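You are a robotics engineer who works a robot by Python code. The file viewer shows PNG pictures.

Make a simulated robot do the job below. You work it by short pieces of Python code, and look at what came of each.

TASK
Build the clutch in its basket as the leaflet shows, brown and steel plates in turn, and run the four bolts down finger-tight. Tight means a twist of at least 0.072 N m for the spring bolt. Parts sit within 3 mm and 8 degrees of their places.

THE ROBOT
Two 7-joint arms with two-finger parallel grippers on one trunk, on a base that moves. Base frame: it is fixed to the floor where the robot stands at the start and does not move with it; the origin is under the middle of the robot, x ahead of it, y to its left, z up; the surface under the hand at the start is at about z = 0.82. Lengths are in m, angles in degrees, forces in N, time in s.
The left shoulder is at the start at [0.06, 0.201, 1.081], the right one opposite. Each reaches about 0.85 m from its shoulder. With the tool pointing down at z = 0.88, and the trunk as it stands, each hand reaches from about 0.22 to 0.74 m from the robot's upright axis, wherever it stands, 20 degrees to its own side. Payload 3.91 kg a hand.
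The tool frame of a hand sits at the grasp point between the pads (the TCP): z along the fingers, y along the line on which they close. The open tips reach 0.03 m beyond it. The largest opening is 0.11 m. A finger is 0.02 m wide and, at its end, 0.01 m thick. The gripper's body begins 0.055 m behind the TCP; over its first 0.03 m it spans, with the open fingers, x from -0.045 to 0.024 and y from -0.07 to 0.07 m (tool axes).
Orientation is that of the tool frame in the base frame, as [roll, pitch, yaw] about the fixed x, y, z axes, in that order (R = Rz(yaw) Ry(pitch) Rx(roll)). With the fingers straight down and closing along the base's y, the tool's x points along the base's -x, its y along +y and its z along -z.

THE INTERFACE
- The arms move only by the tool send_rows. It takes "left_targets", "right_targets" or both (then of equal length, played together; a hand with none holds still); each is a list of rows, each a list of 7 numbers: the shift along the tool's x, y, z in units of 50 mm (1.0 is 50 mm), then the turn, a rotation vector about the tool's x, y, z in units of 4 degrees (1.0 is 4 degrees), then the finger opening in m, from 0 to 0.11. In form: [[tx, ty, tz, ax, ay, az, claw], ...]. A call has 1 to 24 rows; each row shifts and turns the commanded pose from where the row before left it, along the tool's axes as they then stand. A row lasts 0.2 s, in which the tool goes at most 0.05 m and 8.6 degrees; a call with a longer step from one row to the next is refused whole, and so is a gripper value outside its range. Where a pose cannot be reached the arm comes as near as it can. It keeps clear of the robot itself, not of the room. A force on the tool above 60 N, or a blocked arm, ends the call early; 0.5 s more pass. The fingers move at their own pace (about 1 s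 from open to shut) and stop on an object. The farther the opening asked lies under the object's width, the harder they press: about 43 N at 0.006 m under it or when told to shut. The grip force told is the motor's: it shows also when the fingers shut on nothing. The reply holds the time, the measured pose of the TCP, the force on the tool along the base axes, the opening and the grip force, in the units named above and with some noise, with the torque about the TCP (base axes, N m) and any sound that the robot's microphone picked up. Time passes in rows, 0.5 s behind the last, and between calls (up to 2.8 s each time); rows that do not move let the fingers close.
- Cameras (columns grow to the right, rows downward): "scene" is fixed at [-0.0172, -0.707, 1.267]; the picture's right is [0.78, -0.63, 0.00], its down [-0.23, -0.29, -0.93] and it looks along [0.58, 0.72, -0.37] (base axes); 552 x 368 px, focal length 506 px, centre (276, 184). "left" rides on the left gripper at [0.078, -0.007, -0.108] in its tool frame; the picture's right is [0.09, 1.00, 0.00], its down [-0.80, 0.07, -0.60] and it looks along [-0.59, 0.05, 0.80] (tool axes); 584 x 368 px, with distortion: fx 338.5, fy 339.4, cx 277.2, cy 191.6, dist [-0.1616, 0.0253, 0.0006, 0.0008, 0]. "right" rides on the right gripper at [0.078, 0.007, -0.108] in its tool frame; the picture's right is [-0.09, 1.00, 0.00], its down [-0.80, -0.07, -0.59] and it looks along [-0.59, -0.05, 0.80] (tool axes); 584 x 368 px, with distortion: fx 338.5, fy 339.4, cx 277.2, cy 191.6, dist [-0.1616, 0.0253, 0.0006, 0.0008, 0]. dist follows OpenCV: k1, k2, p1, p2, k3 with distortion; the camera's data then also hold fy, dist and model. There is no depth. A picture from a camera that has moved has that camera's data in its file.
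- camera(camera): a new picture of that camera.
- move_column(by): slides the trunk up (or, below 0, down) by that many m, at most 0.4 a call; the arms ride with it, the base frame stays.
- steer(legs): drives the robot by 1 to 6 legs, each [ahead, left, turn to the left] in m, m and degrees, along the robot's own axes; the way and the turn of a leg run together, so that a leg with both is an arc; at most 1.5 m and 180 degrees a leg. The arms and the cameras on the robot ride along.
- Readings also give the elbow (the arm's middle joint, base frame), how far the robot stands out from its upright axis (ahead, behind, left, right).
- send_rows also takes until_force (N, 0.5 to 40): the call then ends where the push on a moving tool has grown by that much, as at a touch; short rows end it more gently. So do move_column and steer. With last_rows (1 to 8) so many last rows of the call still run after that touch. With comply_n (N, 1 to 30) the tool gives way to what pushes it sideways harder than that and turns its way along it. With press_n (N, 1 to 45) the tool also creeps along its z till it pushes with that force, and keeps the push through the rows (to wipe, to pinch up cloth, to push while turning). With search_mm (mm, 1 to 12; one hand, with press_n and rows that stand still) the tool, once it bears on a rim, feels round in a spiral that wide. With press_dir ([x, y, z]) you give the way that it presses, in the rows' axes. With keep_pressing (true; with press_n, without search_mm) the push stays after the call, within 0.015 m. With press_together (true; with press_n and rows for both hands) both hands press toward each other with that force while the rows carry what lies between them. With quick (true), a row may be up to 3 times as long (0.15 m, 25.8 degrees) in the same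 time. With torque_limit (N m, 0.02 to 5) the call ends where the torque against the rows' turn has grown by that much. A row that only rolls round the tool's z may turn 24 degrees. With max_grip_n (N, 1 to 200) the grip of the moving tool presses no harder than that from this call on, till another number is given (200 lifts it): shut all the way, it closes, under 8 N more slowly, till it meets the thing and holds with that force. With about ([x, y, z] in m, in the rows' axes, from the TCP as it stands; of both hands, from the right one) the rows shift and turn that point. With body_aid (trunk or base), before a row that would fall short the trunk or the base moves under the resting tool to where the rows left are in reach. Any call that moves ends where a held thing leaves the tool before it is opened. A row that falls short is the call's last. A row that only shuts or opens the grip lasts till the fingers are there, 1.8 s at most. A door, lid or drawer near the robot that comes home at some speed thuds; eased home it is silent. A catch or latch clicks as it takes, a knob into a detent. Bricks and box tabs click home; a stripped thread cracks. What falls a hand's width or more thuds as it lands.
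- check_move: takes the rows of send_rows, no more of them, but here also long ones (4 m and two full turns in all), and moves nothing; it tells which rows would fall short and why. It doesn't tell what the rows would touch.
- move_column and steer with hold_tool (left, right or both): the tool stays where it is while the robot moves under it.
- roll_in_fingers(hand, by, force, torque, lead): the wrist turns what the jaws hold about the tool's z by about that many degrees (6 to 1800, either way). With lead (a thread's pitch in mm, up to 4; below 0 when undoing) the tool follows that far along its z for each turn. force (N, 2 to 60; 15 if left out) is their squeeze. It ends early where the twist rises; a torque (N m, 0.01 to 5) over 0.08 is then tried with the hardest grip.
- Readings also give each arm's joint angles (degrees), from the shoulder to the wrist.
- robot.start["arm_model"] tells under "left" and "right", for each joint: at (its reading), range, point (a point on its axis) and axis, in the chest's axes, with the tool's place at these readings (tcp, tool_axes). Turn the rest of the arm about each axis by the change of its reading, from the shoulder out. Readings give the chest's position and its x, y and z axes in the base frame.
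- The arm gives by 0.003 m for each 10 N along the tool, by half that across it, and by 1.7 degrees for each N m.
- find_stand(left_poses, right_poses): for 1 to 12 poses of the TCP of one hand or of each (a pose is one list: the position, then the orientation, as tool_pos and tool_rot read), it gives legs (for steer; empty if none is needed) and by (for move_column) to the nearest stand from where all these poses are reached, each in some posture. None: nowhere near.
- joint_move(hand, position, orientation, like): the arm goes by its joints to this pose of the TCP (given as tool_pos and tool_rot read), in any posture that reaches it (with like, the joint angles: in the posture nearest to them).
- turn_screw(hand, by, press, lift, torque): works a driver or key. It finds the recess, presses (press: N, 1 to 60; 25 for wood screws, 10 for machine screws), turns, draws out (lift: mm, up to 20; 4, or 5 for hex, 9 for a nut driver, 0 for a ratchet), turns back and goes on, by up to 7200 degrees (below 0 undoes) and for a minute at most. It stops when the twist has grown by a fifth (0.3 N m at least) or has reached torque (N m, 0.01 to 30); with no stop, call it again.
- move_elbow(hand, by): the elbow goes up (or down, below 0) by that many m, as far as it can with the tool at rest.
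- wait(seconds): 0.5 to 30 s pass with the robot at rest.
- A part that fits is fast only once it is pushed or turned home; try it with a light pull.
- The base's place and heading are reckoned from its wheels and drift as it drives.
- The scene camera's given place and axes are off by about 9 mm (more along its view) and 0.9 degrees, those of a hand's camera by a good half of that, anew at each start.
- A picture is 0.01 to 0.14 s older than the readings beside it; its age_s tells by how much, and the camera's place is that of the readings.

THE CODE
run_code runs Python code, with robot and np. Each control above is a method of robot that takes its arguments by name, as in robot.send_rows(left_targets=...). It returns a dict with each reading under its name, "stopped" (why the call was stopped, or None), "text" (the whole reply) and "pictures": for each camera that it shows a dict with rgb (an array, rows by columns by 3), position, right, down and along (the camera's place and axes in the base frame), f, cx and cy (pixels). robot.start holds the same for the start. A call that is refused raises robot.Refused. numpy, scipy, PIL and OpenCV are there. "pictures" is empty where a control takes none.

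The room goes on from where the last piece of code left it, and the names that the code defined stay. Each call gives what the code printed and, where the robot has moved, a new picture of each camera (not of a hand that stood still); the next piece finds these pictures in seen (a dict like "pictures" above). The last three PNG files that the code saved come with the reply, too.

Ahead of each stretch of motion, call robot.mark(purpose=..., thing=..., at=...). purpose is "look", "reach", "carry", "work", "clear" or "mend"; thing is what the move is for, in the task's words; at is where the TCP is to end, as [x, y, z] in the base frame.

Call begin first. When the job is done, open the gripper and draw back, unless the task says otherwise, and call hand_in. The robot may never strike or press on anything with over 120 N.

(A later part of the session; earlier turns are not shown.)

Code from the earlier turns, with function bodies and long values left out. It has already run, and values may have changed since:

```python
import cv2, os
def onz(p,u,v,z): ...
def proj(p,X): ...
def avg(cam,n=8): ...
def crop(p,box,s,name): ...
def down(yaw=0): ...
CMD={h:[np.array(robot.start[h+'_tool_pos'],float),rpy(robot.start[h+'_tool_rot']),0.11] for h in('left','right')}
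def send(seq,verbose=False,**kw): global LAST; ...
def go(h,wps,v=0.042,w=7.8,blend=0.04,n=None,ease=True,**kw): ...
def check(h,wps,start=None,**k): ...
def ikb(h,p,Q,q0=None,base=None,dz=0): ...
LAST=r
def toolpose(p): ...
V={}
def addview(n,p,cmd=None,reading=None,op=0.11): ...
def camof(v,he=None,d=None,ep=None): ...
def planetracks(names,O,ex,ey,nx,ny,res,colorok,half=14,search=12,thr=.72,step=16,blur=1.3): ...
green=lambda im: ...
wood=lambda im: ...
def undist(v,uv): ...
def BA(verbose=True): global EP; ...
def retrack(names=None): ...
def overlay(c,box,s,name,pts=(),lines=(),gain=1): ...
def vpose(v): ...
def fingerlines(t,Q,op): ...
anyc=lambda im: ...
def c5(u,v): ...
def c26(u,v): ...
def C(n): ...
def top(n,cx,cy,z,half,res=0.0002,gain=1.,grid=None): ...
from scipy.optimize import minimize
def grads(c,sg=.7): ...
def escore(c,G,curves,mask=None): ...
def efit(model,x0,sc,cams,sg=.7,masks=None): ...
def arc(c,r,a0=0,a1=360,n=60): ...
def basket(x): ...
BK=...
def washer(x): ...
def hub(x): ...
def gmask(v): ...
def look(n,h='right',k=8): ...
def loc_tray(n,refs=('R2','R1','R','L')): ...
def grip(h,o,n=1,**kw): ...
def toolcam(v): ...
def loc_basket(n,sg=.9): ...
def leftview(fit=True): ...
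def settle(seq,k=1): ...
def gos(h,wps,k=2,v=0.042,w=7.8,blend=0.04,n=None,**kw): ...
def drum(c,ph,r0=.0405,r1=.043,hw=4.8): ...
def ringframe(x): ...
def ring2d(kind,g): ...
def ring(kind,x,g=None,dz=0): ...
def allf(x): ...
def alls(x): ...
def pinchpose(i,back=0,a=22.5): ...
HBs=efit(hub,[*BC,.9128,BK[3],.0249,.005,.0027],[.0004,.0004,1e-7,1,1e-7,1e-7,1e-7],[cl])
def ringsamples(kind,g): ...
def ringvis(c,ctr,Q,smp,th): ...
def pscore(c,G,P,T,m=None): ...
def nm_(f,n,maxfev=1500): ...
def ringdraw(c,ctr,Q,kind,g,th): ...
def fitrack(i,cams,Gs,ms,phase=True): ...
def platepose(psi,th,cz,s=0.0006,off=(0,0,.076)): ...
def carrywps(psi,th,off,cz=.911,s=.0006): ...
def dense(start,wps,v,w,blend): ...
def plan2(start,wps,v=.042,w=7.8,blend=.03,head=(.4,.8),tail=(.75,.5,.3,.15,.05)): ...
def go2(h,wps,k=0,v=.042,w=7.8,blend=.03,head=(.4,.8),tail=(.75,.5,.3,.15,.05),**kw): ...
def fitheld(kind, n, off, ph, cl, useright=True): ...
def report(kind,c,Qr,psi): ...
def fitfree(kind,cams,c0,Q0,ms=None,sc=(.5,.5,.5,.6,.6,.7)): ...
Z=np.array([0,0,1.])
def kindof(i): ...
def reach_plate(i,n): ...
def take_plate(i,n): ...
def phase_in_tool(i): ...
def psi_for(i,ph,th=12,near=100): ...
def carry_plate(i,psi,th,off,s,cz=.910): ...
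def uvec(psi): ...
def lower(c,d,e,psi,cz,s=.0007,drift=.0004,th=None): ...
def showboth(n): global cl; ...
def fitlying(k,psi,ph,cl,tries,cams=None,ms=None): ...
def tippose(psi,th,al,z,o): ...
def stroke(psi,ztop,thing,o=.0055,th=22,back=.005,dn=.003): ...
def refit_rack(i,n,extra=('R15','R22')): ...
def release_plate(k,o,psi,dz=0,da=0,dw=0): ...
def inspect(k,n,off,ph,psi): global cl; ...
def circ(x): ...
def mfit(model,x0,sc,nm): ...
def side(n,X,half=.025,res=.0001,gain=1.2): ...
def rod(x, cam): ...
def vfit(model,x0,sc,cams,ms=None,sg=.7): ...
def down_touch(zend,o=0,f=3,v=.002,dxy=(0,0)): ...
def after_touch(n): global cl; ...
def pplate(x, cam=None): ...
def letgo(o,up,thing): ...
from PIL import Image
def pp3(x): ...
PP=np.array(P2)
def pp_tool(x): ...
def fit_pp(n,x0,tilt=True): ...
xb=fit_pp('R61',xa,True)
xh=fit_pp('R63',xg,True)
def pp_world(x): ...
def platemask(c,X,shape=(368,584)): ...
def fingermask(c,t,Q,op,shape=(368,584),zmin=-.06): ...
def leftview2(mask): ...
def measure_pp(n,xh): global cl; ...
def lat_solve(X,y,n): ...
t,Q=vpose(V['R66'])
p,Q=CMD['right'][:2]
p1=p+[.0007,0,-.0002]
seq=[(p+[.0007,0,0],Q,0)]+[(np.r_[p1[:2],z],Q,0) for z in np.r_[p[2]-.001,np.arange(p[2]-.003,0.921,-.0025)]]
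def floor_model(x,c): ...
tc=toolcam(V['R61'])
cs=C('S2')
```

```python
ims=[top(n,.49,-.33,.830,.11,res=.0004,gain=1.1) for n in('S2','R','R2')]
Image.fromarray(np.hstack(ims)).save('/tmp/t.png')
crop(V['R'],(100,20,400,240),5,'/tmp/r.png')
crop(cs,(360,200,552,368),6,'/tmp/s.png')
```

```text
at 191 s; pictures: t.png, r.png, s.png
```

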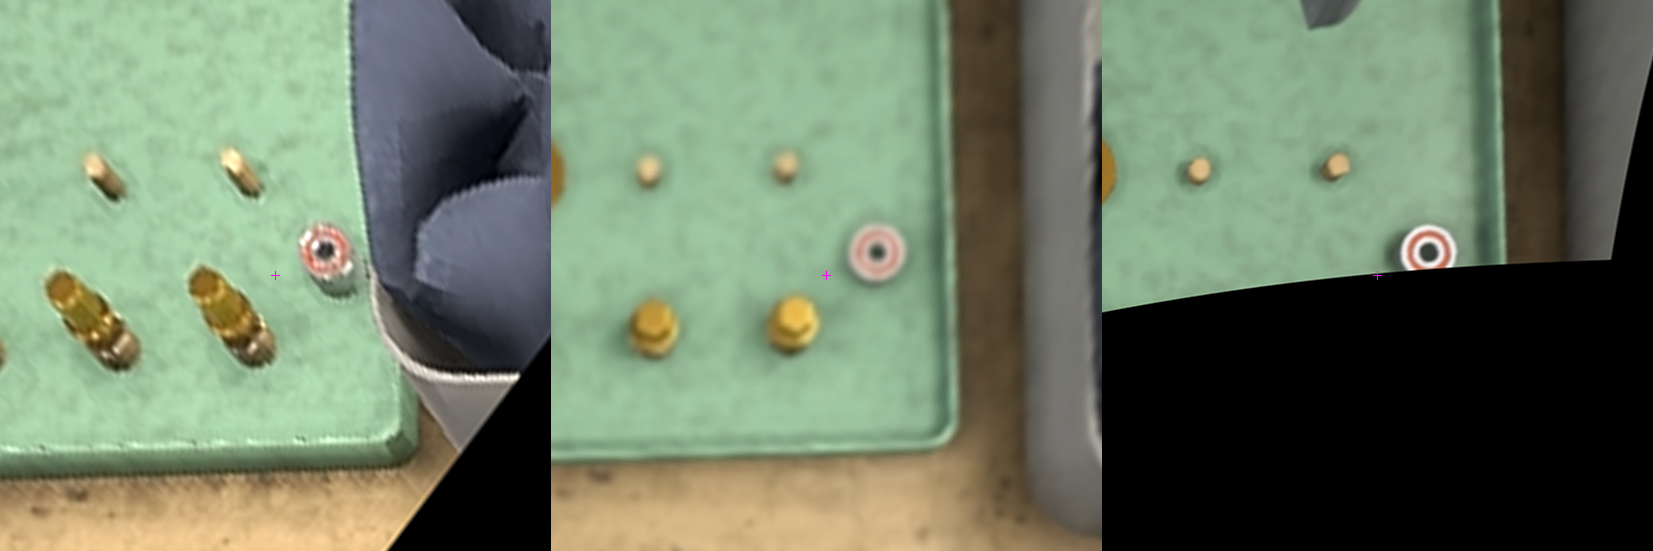

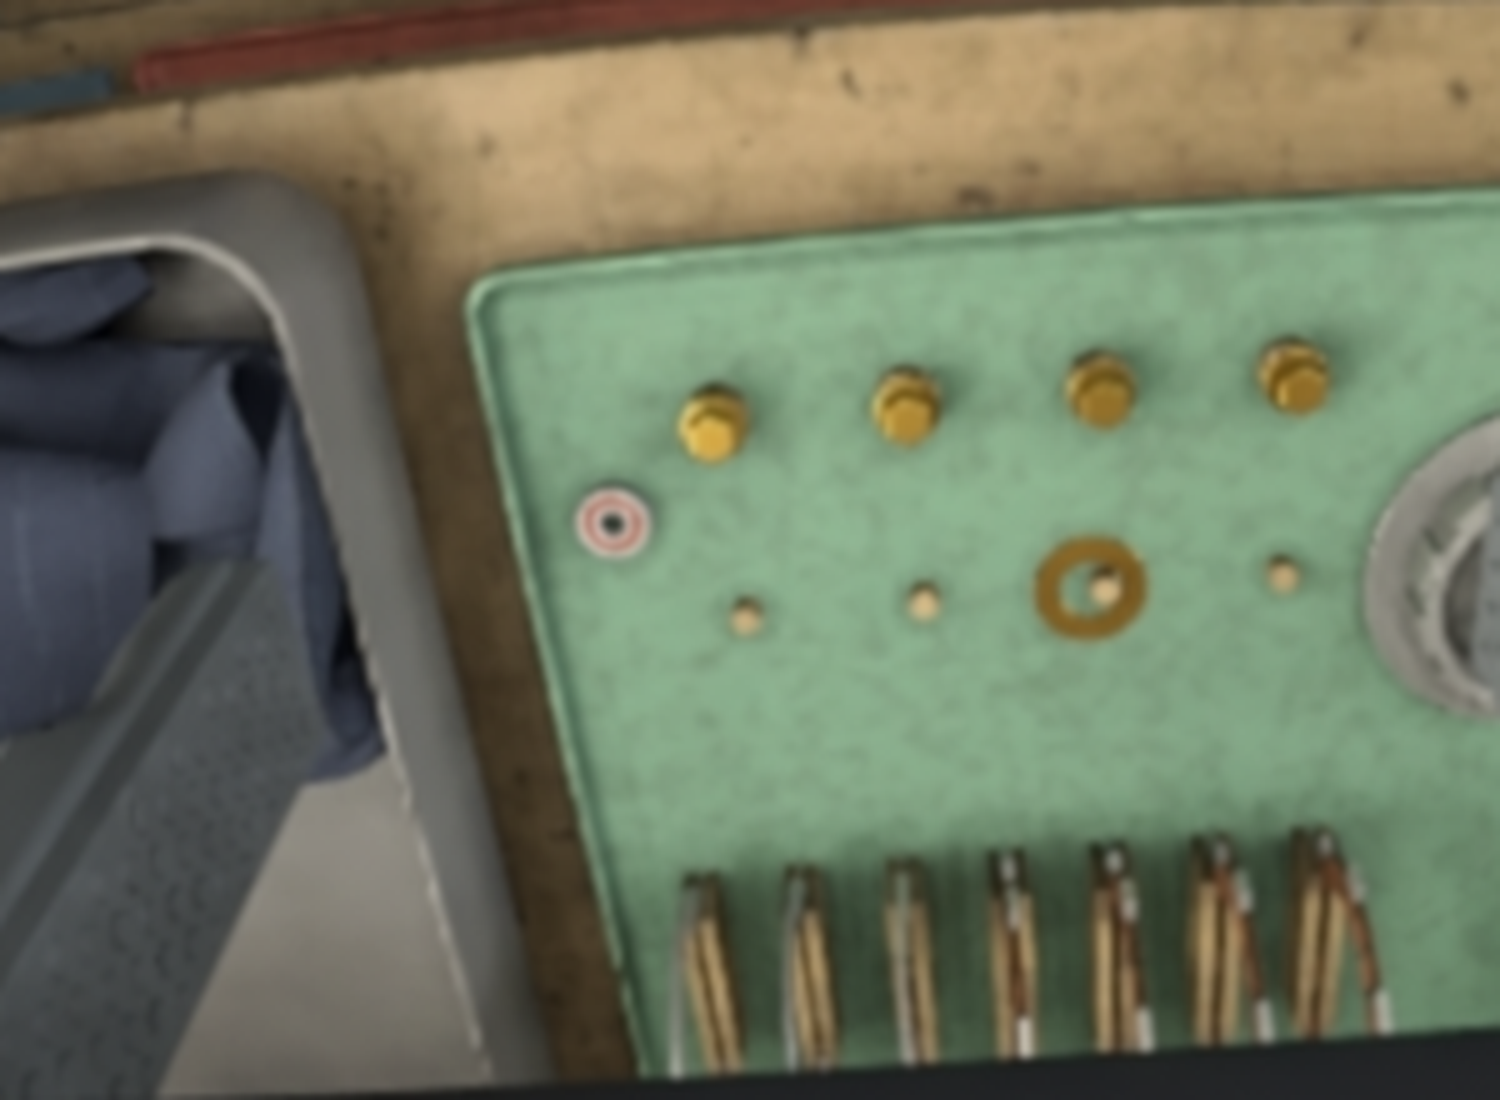

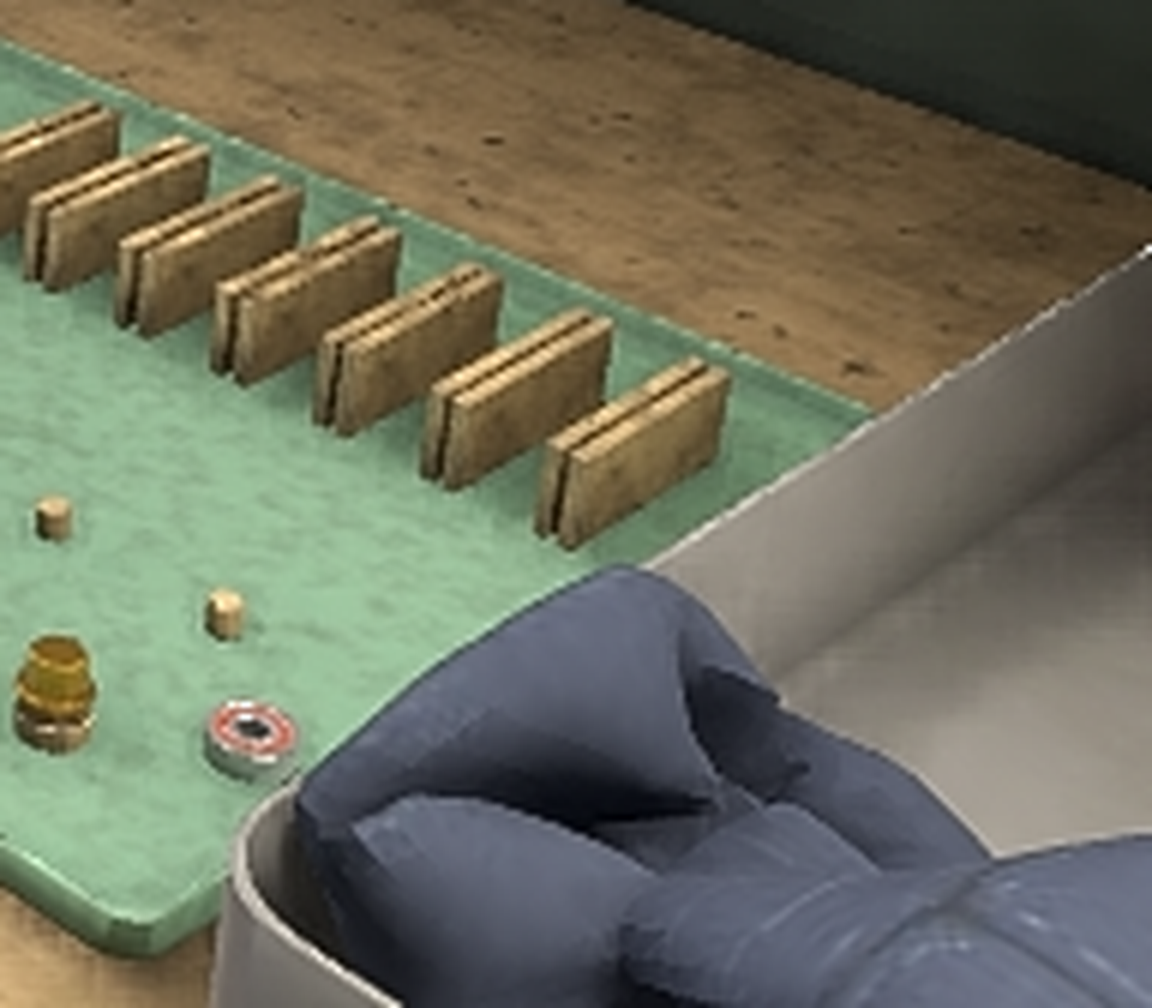

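```python
def bear(x,c=None): return [arc(x[:3],x[3],n=36),arc(x[:3],x[4],n=20)]
def inimg(v):
    m=gmask(v).copy(); m[:2]=0; m[:,:2]=0; return m
BR=vfit(bear,[.499,-.3503,.830,.011,.004],[.0005,.0005,.0007,.0003,.0002],[C('R2'),C('R'),C('R5')],[inimg(V['R2']),inimg(V['R']),inimg(V['R5'])]); print(BR)
t,Q=vpose(V['R67']); CMD['right'][0][2]=t[2]; p=CMD['right'][0].copy(); print(p,t)
Qr=down(80.15); ph=np.r_[BR[:2],0.865]
wps=[(p+Z*.04,Qr,.036),([0.505,0.16,0.965],Qr,.036),([BR[0],BR[1]+.004,0.925],Qr,.036),(ph,Qr,.036)]
check('right',wps)
q=np.array(LAST['right_joint angles']); 
try:
    res=ikb('right',ph,Qr,q); print(res)
except Exception as e: print(e)
```

```text
[ 0.4991 -0.3505  0.8298  0.0109  0.0036]
[0.5089 0.2836 0.925 ] [0.5107 0.2843 0.925 ]
every row is in reach
(array([  21.3422,   35.2007,  -52.3235,  103.3862,   30.6607,   37.8783, -135.5535]), np.float64(0.00022318885757824513))
at 191 s; pictures: scene
```

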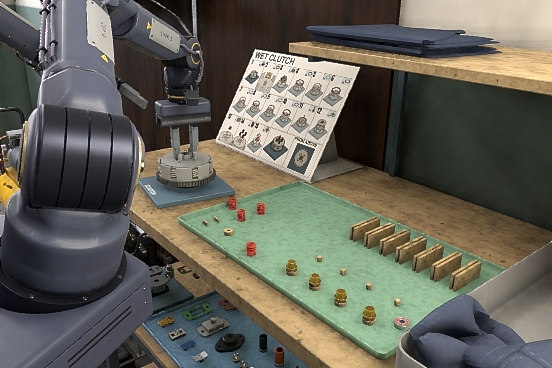

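```python
p,Q=CMD['right'][:2]
robot.mark(purpose='clear',thing='pressure plate',at=list(p+Z*.03))
r=send({'right':[(p,Q,.037),(p,Q,.037),(p+Z*.003,Q,.037),(p+Z*.013,Q,.037),(p+Z*.028,Q,.037)]})
cl=leftview(); crop(cl,(150,0,370,190),5,'/tmp/l.png')
look('R68')
if not r['stopped']:
    robot.mark(purpose='reach',thing='bearing',at=list(ph))
    wps=[([0.508,0.27,0.966],Qr,.037),([0.505,0.14,0.965],Qr,.037),([BR[0],BR[1]+.006,0.922],Qr,.037),(ph,Qr,.037)]
    r=go2('right',wps,k=0,v=.042,blend=.03,head=(.3,.7),tail=(.8,.6,.45,.3,.18,.08,.03))
    look('R69')
```

```text
right t 193.0 pos [0.5081 0.2848 0.9552] err mm [-0.8  1.2  2.2] rot err [0.1 0.1 0.1] F [-0.1, 0.0, 0.1] T [-0.05, -0.03, -0.03] open 0.0364 grip 0.1 q [-45.3, 71.2, -55.6, 61.5, 34.5, 71.0, -47.7] stopped None
["right joints allow a turn about the tool's z of: [230.0, -160.0]", 'stops so far: 1']
right t 198.3 pos [ 0.5026 -0.3504  0.8645] err mm [ 3.5  0.1 -0.5] rot err [0.1 0.2 0.1] F [-0.4, -1.2, 0.7] T [-0.01, -0.02, 0.02] open 0.0364 grip 0.1 q [21.7, 35.4, -52.6, 103.2, 31.4, 38.3, -136.2] stopped None
["right joints allow a turn about the tool's z of: [330.0, -110.0]", 'stops so far: 1']
at 198 s; pictures: scene, right, l.png
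```

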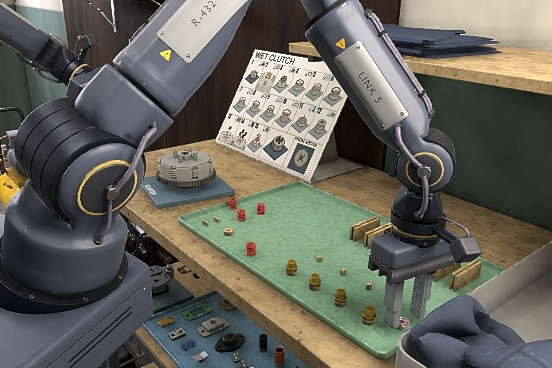

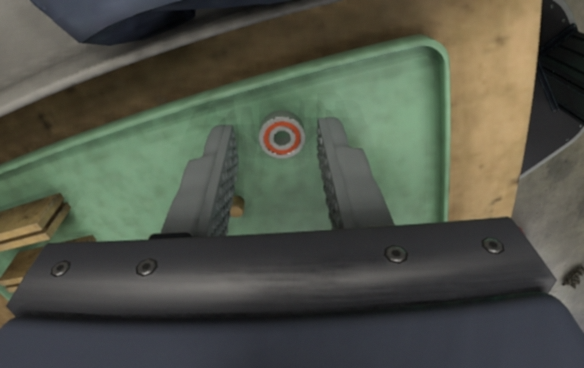

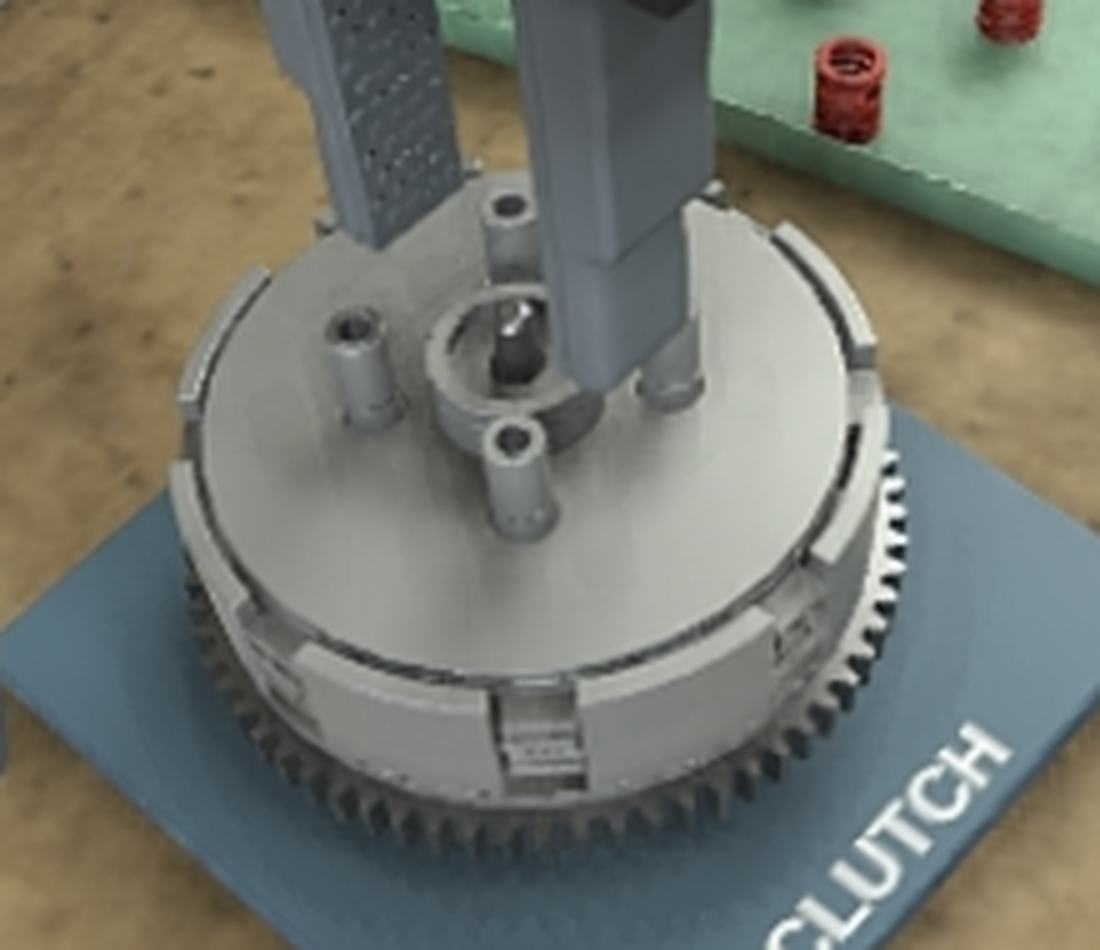

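```python
look('R70'); loc_tray('R70',refs=('R2','R','R5')); v=V['R70']; tc=toolcam(v); m=gmask(v)
def bear_t(x,c=None): return [arc(x[:3],x[3],n=40),arc(x[:3],x[4],n=28),arc(x[:3],x[5],n=28),arc(x[:3],x[6],n=20)]
t,Q=vpose(v); print('cam-pose', toolpose(v)[0], 'from map',Q.inv().apply(BR[:3]-t)*1e3)
X0=onz(tc,282,137,.035)
xb=vfit(bear_t,[X0[0],X0[1],.035,.011,.009,.006,.004],[.0004,.0004,0,.0002,.0002,.0002,.0002],[tc],[m]); print(xb*1e3)
overlay(tc,(220,90,350,190),9,'/tmp/o.png',lines=bear_t(xb))
crop(v,(220,90,350,190),9,'/tmp/o2.png')
```

```text
R70 18 res 0.48 pose [ 0.5012 -0.3508  0.863 ] -cmd mm [ 2.  -0.3 -2. ] rot-cmd [0.19 0.11 0.01]
cam-pose [ 0.501  -0.3499  0.8644] from map [ 0.1531  1.952  33.1579]
[-1.9344  2.3206 35.     11.0559  8.8287  6.308   4.043 ]
at 198 s; pictures: o.png, o2.png
```

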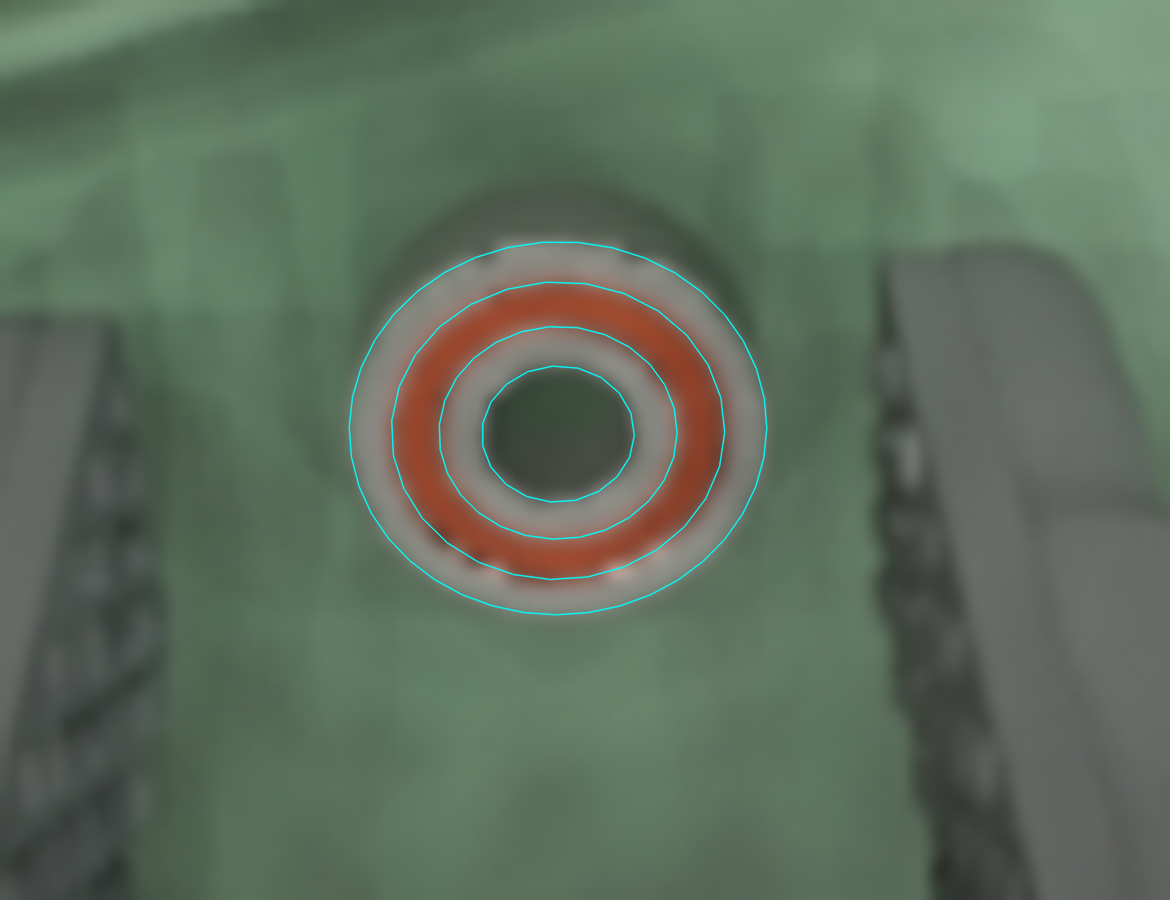

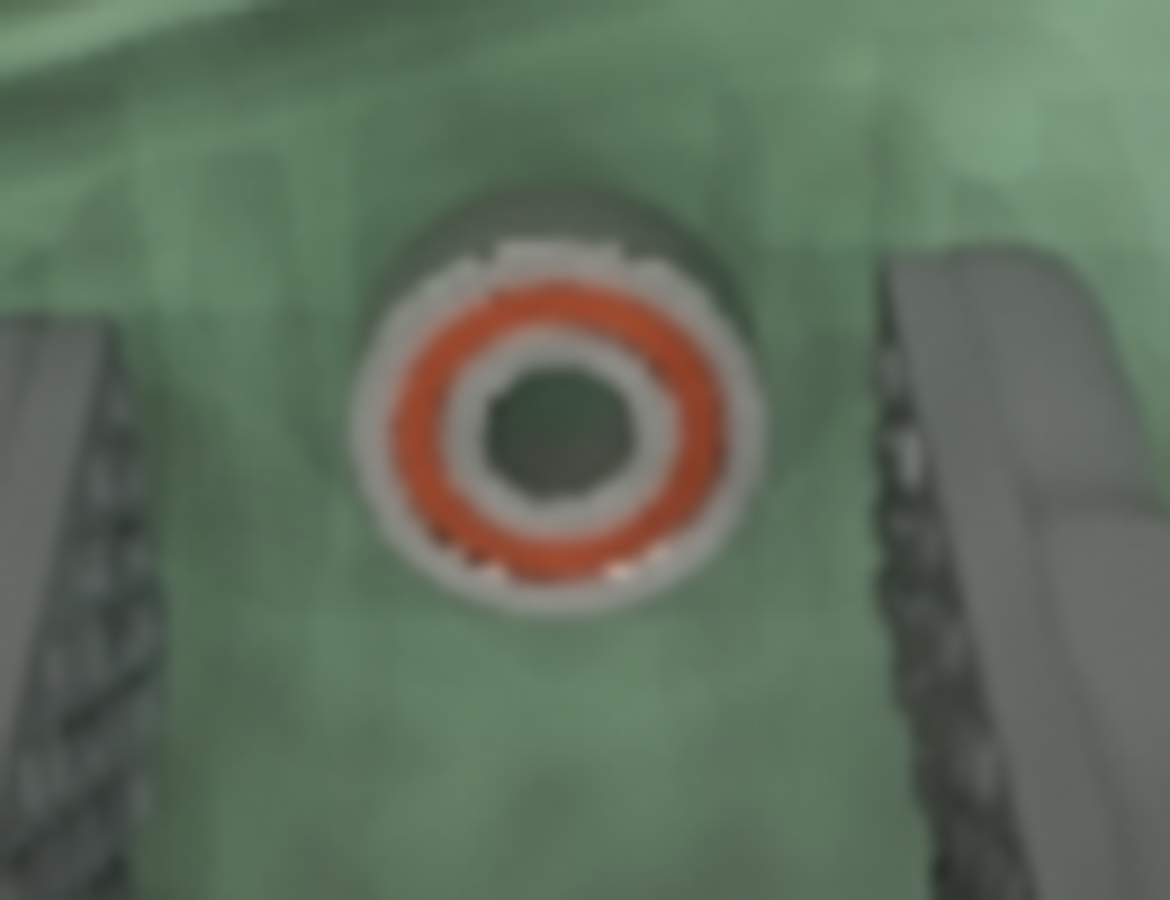

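```python
p,Q=CMD['right'][:2]; p1=p+Q.apply([-.0011,.0020,.0072])
robot.mark(purpose='reach',thing='bearing',at=list(p1))
r=send({'right':[(p+(p1-p)*[.7,.7,.4],Q,.037),(p+(p1-p)*[1,1,.85],Q,.037),(p1,Q,.037)]})
look('R71'); loc_tray('R71',refs=('R2','R','R70')); v=V['R71']; tc=toolcam(v); m=gmask(v); t,Q2=vpose(v)
RB=np.array([11.0,8.785,6.276,4.02])*1e-3
def fit_bear(n,x0,fixz=False):
    v=V[n]; tc=toolcam(v); m=gmask(v)
    x=vfit(lambda x,c:bear_t(np.r_[x,RB]),x0,[.0004,.0004,0 if fixz else .0006],[tc],[m]); print('bearing in tool mm',np.round(x*1e3,2))
    overlay(tc,(220,90,350,190),9,'/tmp/o.png',lines=bear_t(np.r_[x,RB])); return x
xb=fit_bear('R71',[0,0,.0265]); print(t[2]-.8302); xb=fit_bear('R71',[0,0,t[2]-.8302],True)
```

```text
right t 199.3 pos [ 0.4985 -0.3489  0.8568] err mm [ 1.1  0.2 -1. ] rot err [0.1 0.3 0.1] F [0.2, 0.0, -0.6] T [0.02, -0.04, 0.01] open 0.0364 grip 0.1 q [22.4, 35.9, -51.7, 103.7, 32.0, 37.1, -136.8] stopped None
["right joints allow a turn about the tool's z of: [330.0, -110.0]", 'stops so far: 1']
R71 36 res 0.33 pose [ 0.4992 -0.3491  0.8563] -cmd mm [ 1.8 -0.  -1.5] rot-cmd [0.19 0.21 0.05]
bearing in tool mm [-0.27 -0.1  27.43]
0.026060561143789185
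bearing in tool mm [ 0.44 -0.08 26.06]
at 199 s; pictures: scene, right, o.png
```

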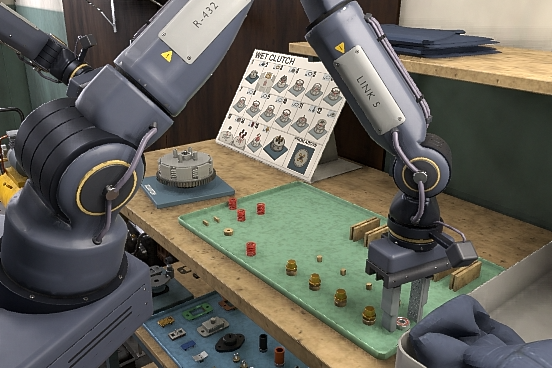

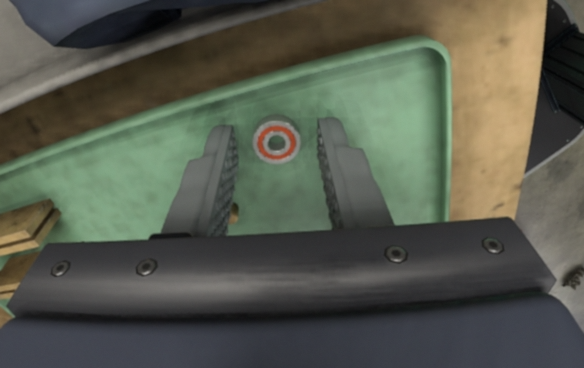

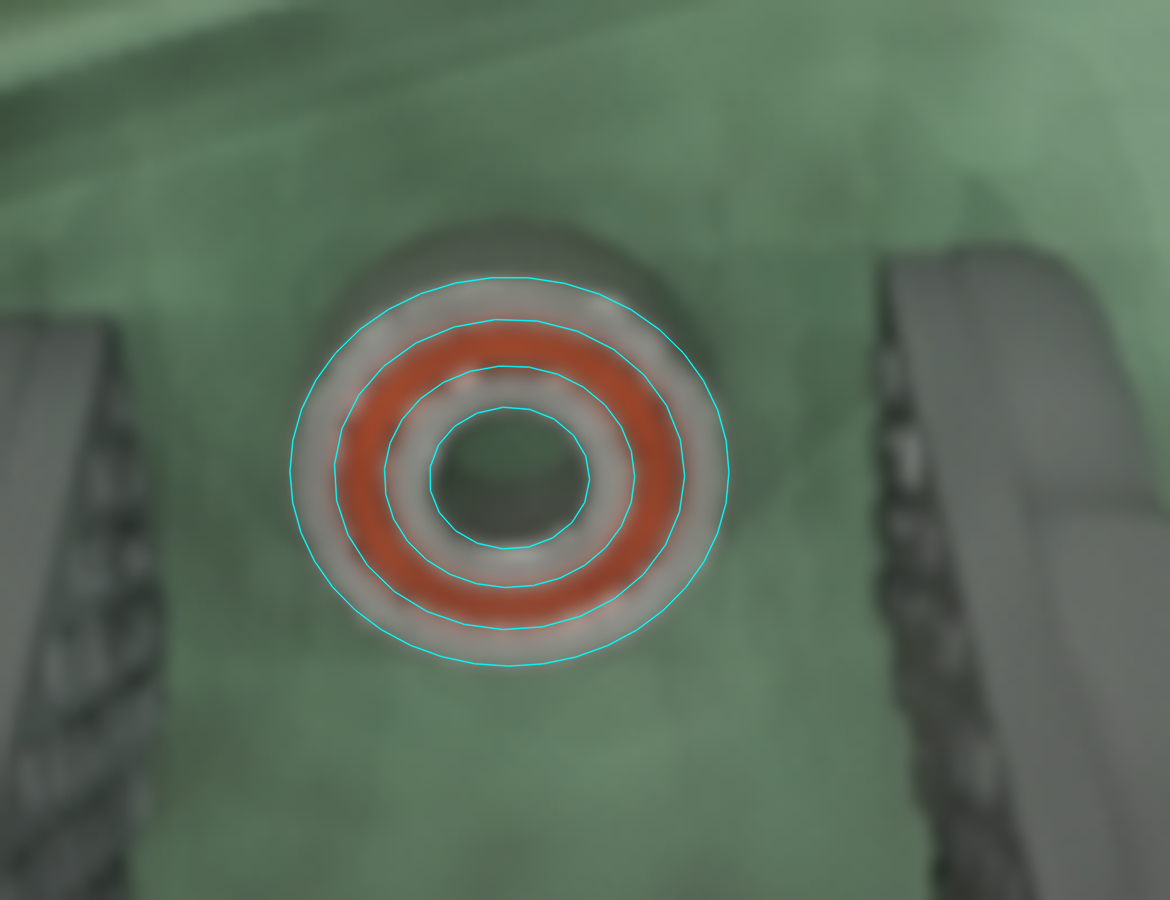

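```python
r=grip('right',0.0,max_grip_n=22)
look('R72'); xg=fit_bear('R72',[0.0002,0,.0266],True)
cl=leftview(); loc_basket('R68')
PW=vfit(lambda x,c:pp_world(x),[.5106,.2845,.894,-10],[.0004,.0004,.0004,.3],[cl,C('R68')],[None,gmask(V['R68'])]); print(PW)
def posts(x,c=None):
    y=np.array(HBs,float).copy(); y[:4]=x[:4]; return hub(y)
HN=vfit(posts,HBs[:4],[.0003,.0003,.0003,.3],[cl,C('R68')],[None,gmask(V['R68'])]); print(HN)
a=overlay(cl,(205,40,300,125),9,None,lines=pp_world(PW)[5:]+posts(HN)+[arc([PW[0],PW[1],.9105],.0035)])
b=overlay(C('R68'),(230,70,325,155),9,None,lines=pp_world(PW)[5:]+posts(HN)+[arc([PW[0],PW[1],.9105],.0035)])
Image.fromarray(np.hstack([a,b])).save('/tmp/l.png')
```

```text
right t 200.8 pos [ 0.4987 -0.349   0.8569] err mm [ 1.3  0.1 -0.9] rot err [-0.   0.3 -0.1] F [-0.2, -0.4, 0.6] T [0.03, -0.02, -0.04] open 0.0204 grip 20.9 q [22.2, 35.9, -51.8, 103.8, 31.9, 37.0, -136.6] stopped None
["right joints allow a turn about the tool's z of: [330.0, -110.0]", 'stops so far: 1']
bearing in tool mm [ 0.17 -0.09 26.6 ]
R68 pose [0.5091 0.284  0.9527] -cmd mm [ 11.8 633.1  94.9] rot-cmd [0.2  0.04 0.08]
[ 0.5102  0.2845  0.8936 -9.7638]
[ 0.5101  0.2844  0.9123 -9.9698]
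at 201 s; pictures: scene, right, o.png, l.png
```

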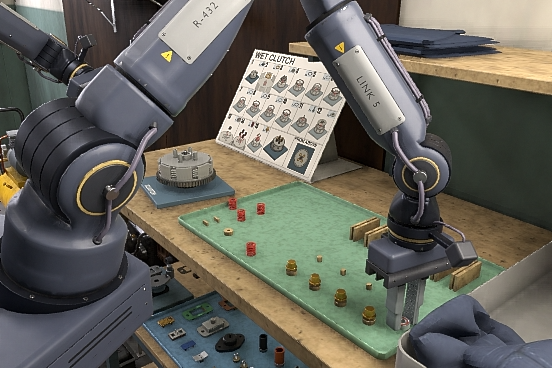

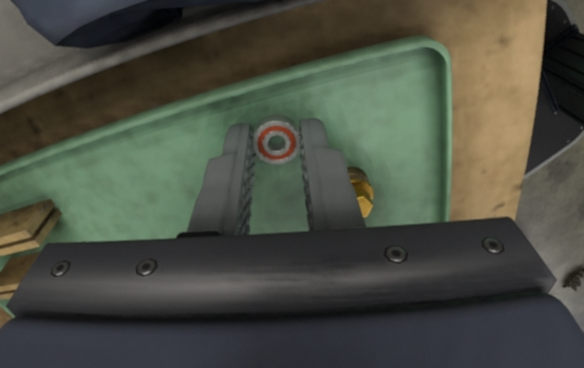

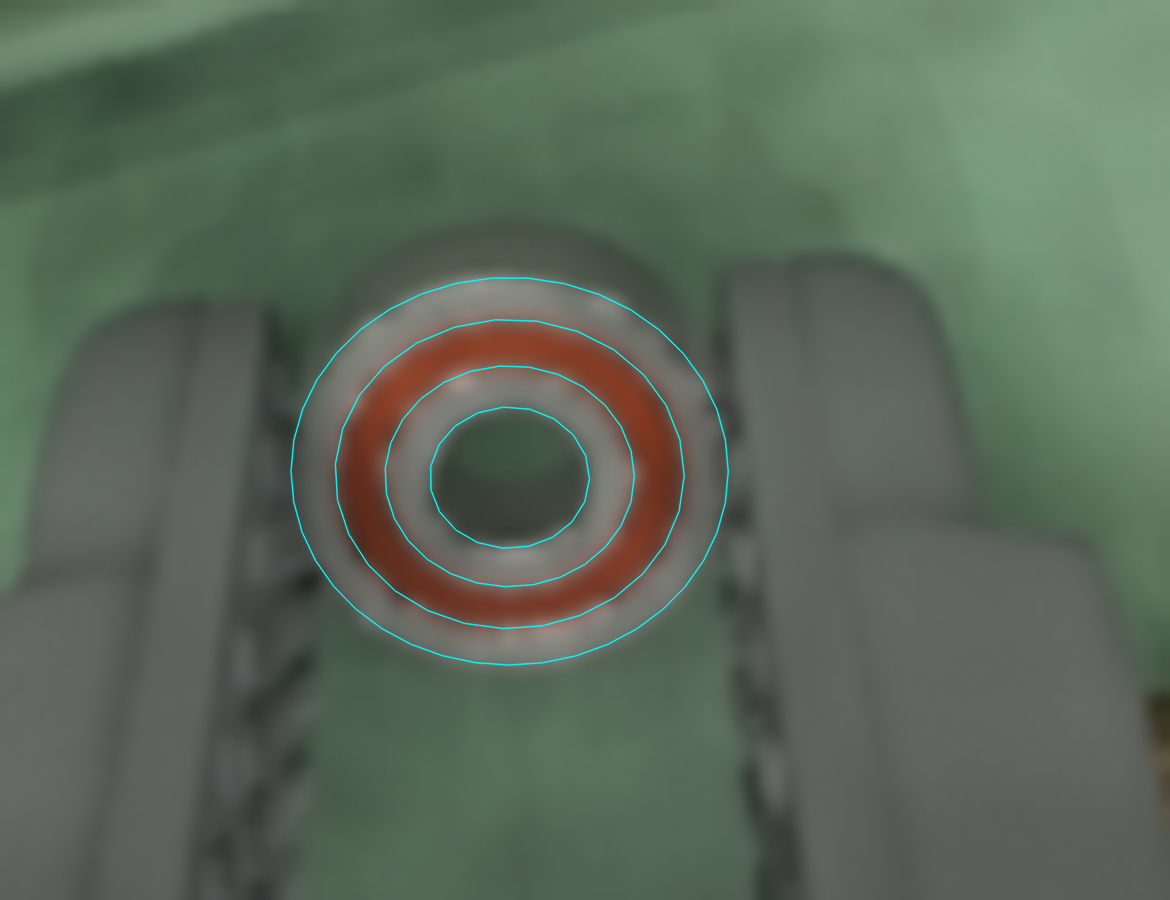

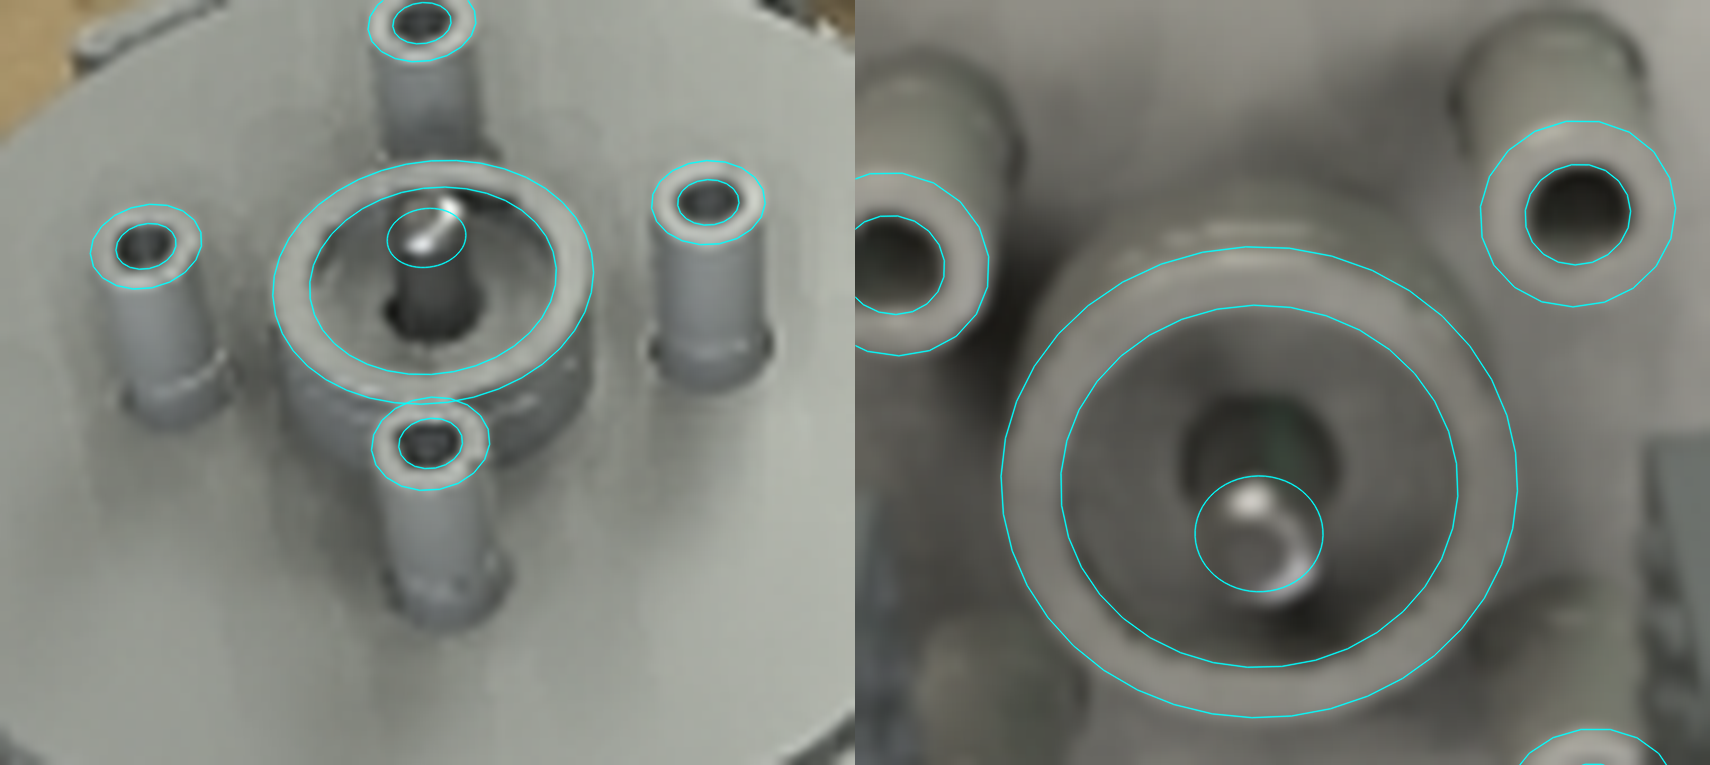

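```python
p,Q=CMD['right'][:2]
OFF=np.array([.0012,.0005,0])
pb=np.r_[PW[:2],0.951]-Qr.apply([xg[0],xg[1],0])-OFF
wps=[(p+Z*.055,Qr,0),([0.505,0.0,0.96],Qr,0),(pb+[0,-.012,.018],Qr,0),(pb,Qr,0)]
robot.mark(purpose='carry',thing='bearing',at=list(pb))
r=go2('right',wps,k=1,v=.042,blend=.025,head=(.12,.35,.7),tail=(.8,.6,.45,.3,.18,.1,.04))
def left_bear(x0):
    global cl
    cl=leftview2(fingermask(cl,*vpose(V[LN]),V[LN]['op'])); t,Q=vpose(V[LN]); ml=fingermask(cl,t,Q,V[LN]['op'])
    y=vfit(lambda x,c:bear_t(np.r_[x,RB]),x0,[.0005,.0005,0],[cl],[ml]); overlay(cl,(195,20,310,125),9,'/tmp/l.png',lines=bear_t(np.r_[y,RB])+pp_world(PW)[5:]); return y
LN='R73'; look(LN); loc_basket(LN); xh=fit_bear(LN,xg,True); t,Q=vpose(V[LN]); X=t+Q.apply(xh)
y=left_bear(X); print('right',(X[:2]-PW[:2])*1e3,X[2],'left',(y[:2]-PW[:2])*1e3,'lat',(lat_solve(X,y,LN)-PW[:2])*1e3)
```

```text
right t 206.3 pos [0.5105 0.2837 0.9505] err mm [ 1.6 -0.5 -0.5] rot err [-0.1  0.2 -0.1] F [0.2, 0.2, 0.6] T [0.0, 0.01, 0.0] open 0.0204 grip 20.9 q [-45.0, 71.7, -55.7, 61.0, 34.7, 71.2, -47.7] stopped None
["right joints allow a turn about the tool's z of: [230.0, -160.0]", 'stops so far: 1']
R73 pose [0.5107 0.2842 0.9506] -cmd mm [ 1.7  0.1 -0.4] rot-cmd [-0.01  0.11  0.02]
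bearing in tool mm [ 0.26  0.1  26.6 ]
left d mm [-0.39  0.71 -0.57]
right [ 0.2891 -0.4899] 0.9239873757917361 left [0.2729 0.6395] lat [0.5032 0.3708]
at 206 s; pictures: scene, right, o.png, l.png
```

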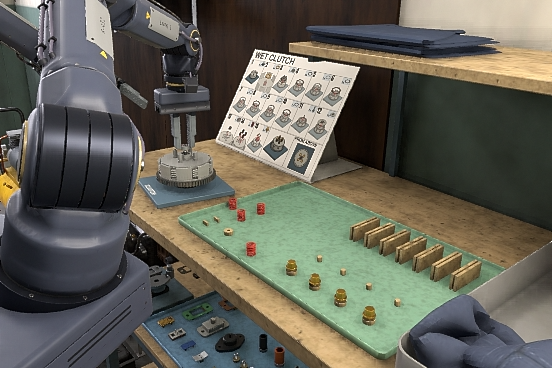

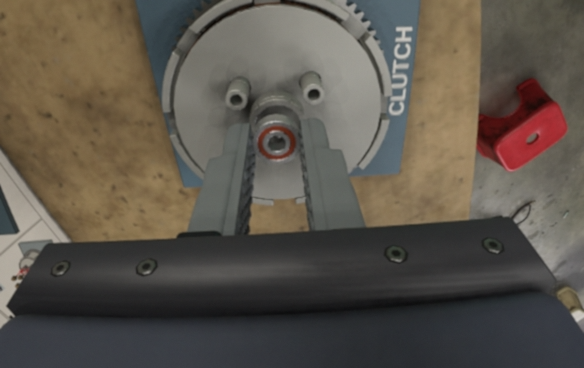

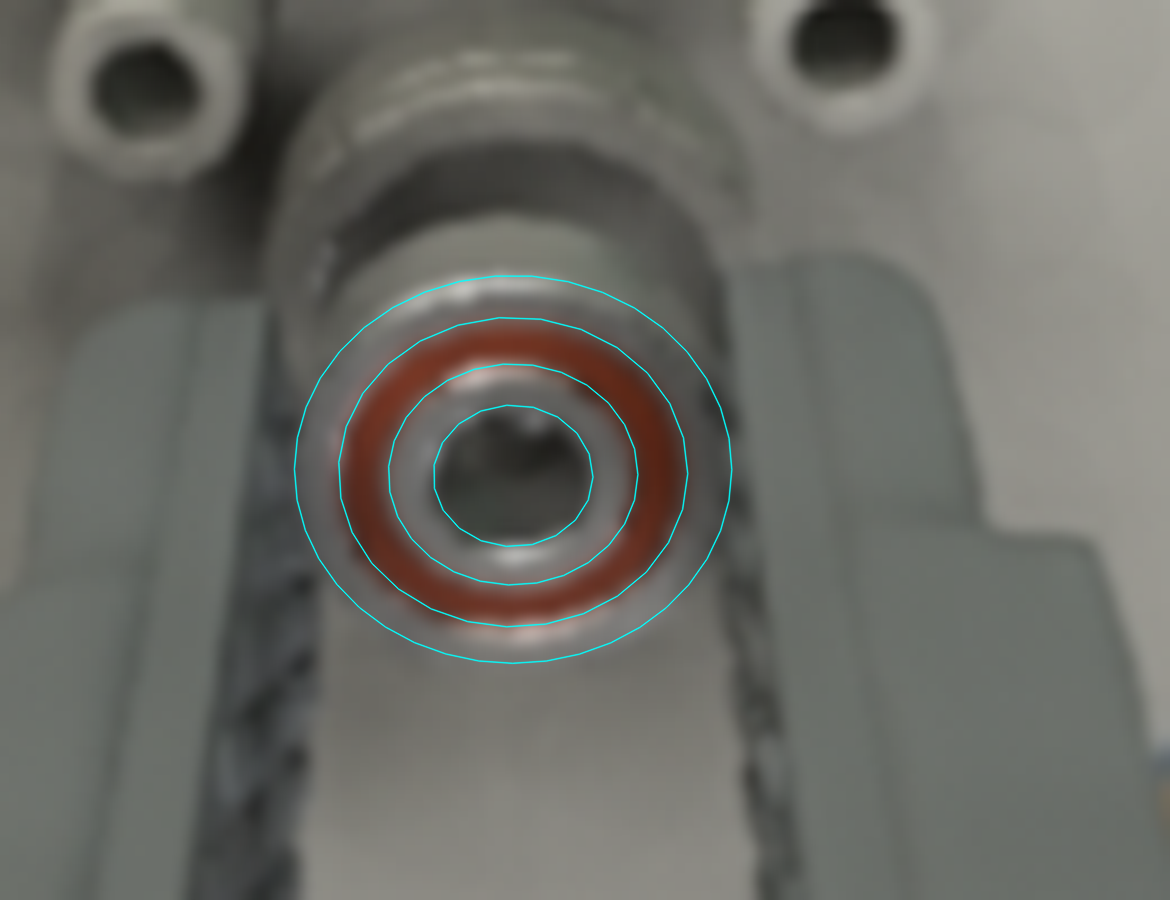

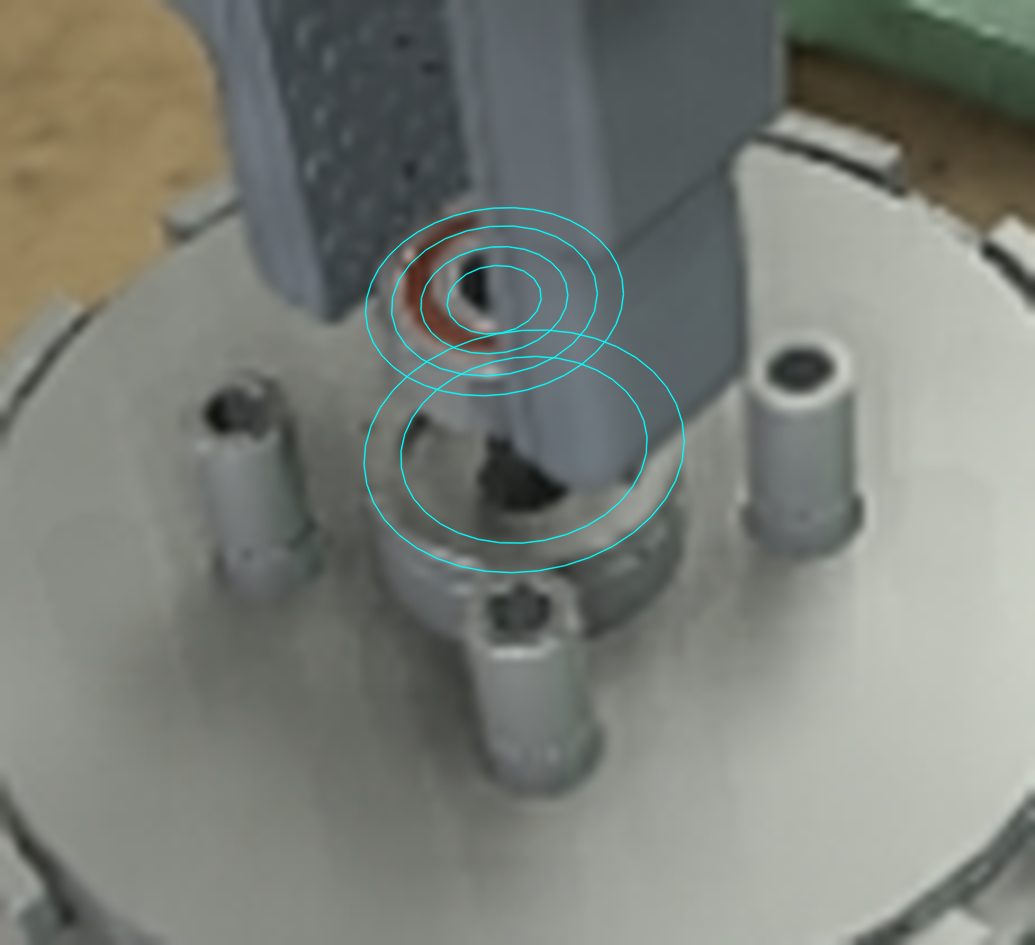

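```python
def topmodel(): return posts(HN)+pp_world(PW)[:1]+pp_world(PW)[5:]
def loc_top(n,extra=None,model=None,verbose=True):
    v=V[n]; G=grads(v,.8); m=gmask(v); 
    if extra is not None: m=m*extra
    cs=basket(BK)+(model or topmodel()); d0=v['d'].copy()
    dd=lambda z:d0+np.r_[z[:3]*.0005,0,0,z[3]*.002]
    s=minimize(lambda z:-escore(camof(v,d=dd(z)),G,cs,m)+.5*z[3]**2,np.zeros(4),method='Nelder-Mead',options=dict(initial_simplex=np.vstack([np.zeros(4),np.eye(4)]),xatol=.02,fatol=.02)); v['d']=dd(s.x)
    if verbose: print(n,'pose',vpose(v)[0],'-cmd mm',np.round((vpose(v)[0]-CMD['right'][0])*1e3,1))
def cylmask(c,X,R,h,shape=(368,584)):
    m=np.ones(shape,np.uint8); P=np.vstack([arc(X,R),arc(X-Z*h,R)]); cv2.fillConvexPoly(m,cv2.convexHull(proj(c,P).astype(np.int32)),0); return m
loc_top('R73',cylmask(C('R73'),X,.012,.008)); t,Q=vpose(V['R73']); X=t+Q.apply(xh); e=(X[:2]-PW[:2]); print(e*1e3,X[2])
r=down_touch(0.9315,o=0,f=3.5,v=.002,dxy=-e*.7)
LN='R74'; look(LN); loc_basket(LN); xh2=fit_bear(LN,xh,False); t,Q=vpose(V[LN]); loc_top(LN,cylmask(C(LN),t+Q.apply(xh),.012,.008)); t,Q=vpose(V[LN]); X=t+Q.apply(xh); print((X[:2]-PW[:2])*1e3,X[2])
cl=leftview(); crop(cl,(195,20,310,125),9,'/tmp/l.png')
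```

```text
R73 pose [0.5106 0.2843 0.9506] -cmd mm [ 1.7  0.1 -0.4]
[ 0.2361 -0.4415] 0.9240154870628933
right t 208.4 pos [0.5104 0.2852 0.9401] err mm [1.7 0.7 8.6] rot err [-0.   0.3 -0.1] F [-0.4, -0.2, -0.1] T [-0.01, 0.02, -0.01] open 0.0204 grip 21.3 q [-44.5, 72.5, -55.0, 61.5, 34.8, 69.8, -47.8] stopped stopped in row 8 (right hand): the force on the tool changed by as much as was asked; the commanded pose now lies on the row's line, as far along as the tool got
["right joints allow a turn about the tool's z of: [230.0, -160.0]", 'stops so far: 1', "stopped in row 8 (right hand): the force on the tool changed by as much as was asked; the commanded pose now lies on the row's line, as far along as the tool got"]
R74 pose [0.5111 0.2841 0.9393] -cmd mm [ 2.3 -0.4  7.8] rot-cmd [-0.09  0.19  0.04]
bearing in tool mm [ 0.25  0.09 26.63]
R74 pose [0.511  0.2841 0.9393] -cmd mm [ 2.3 -0.4  7.8]
[ 0.6351 -0.6826] 0.9127233308855267
at 208 s; pictures: scene, right, o.png, l.png
```

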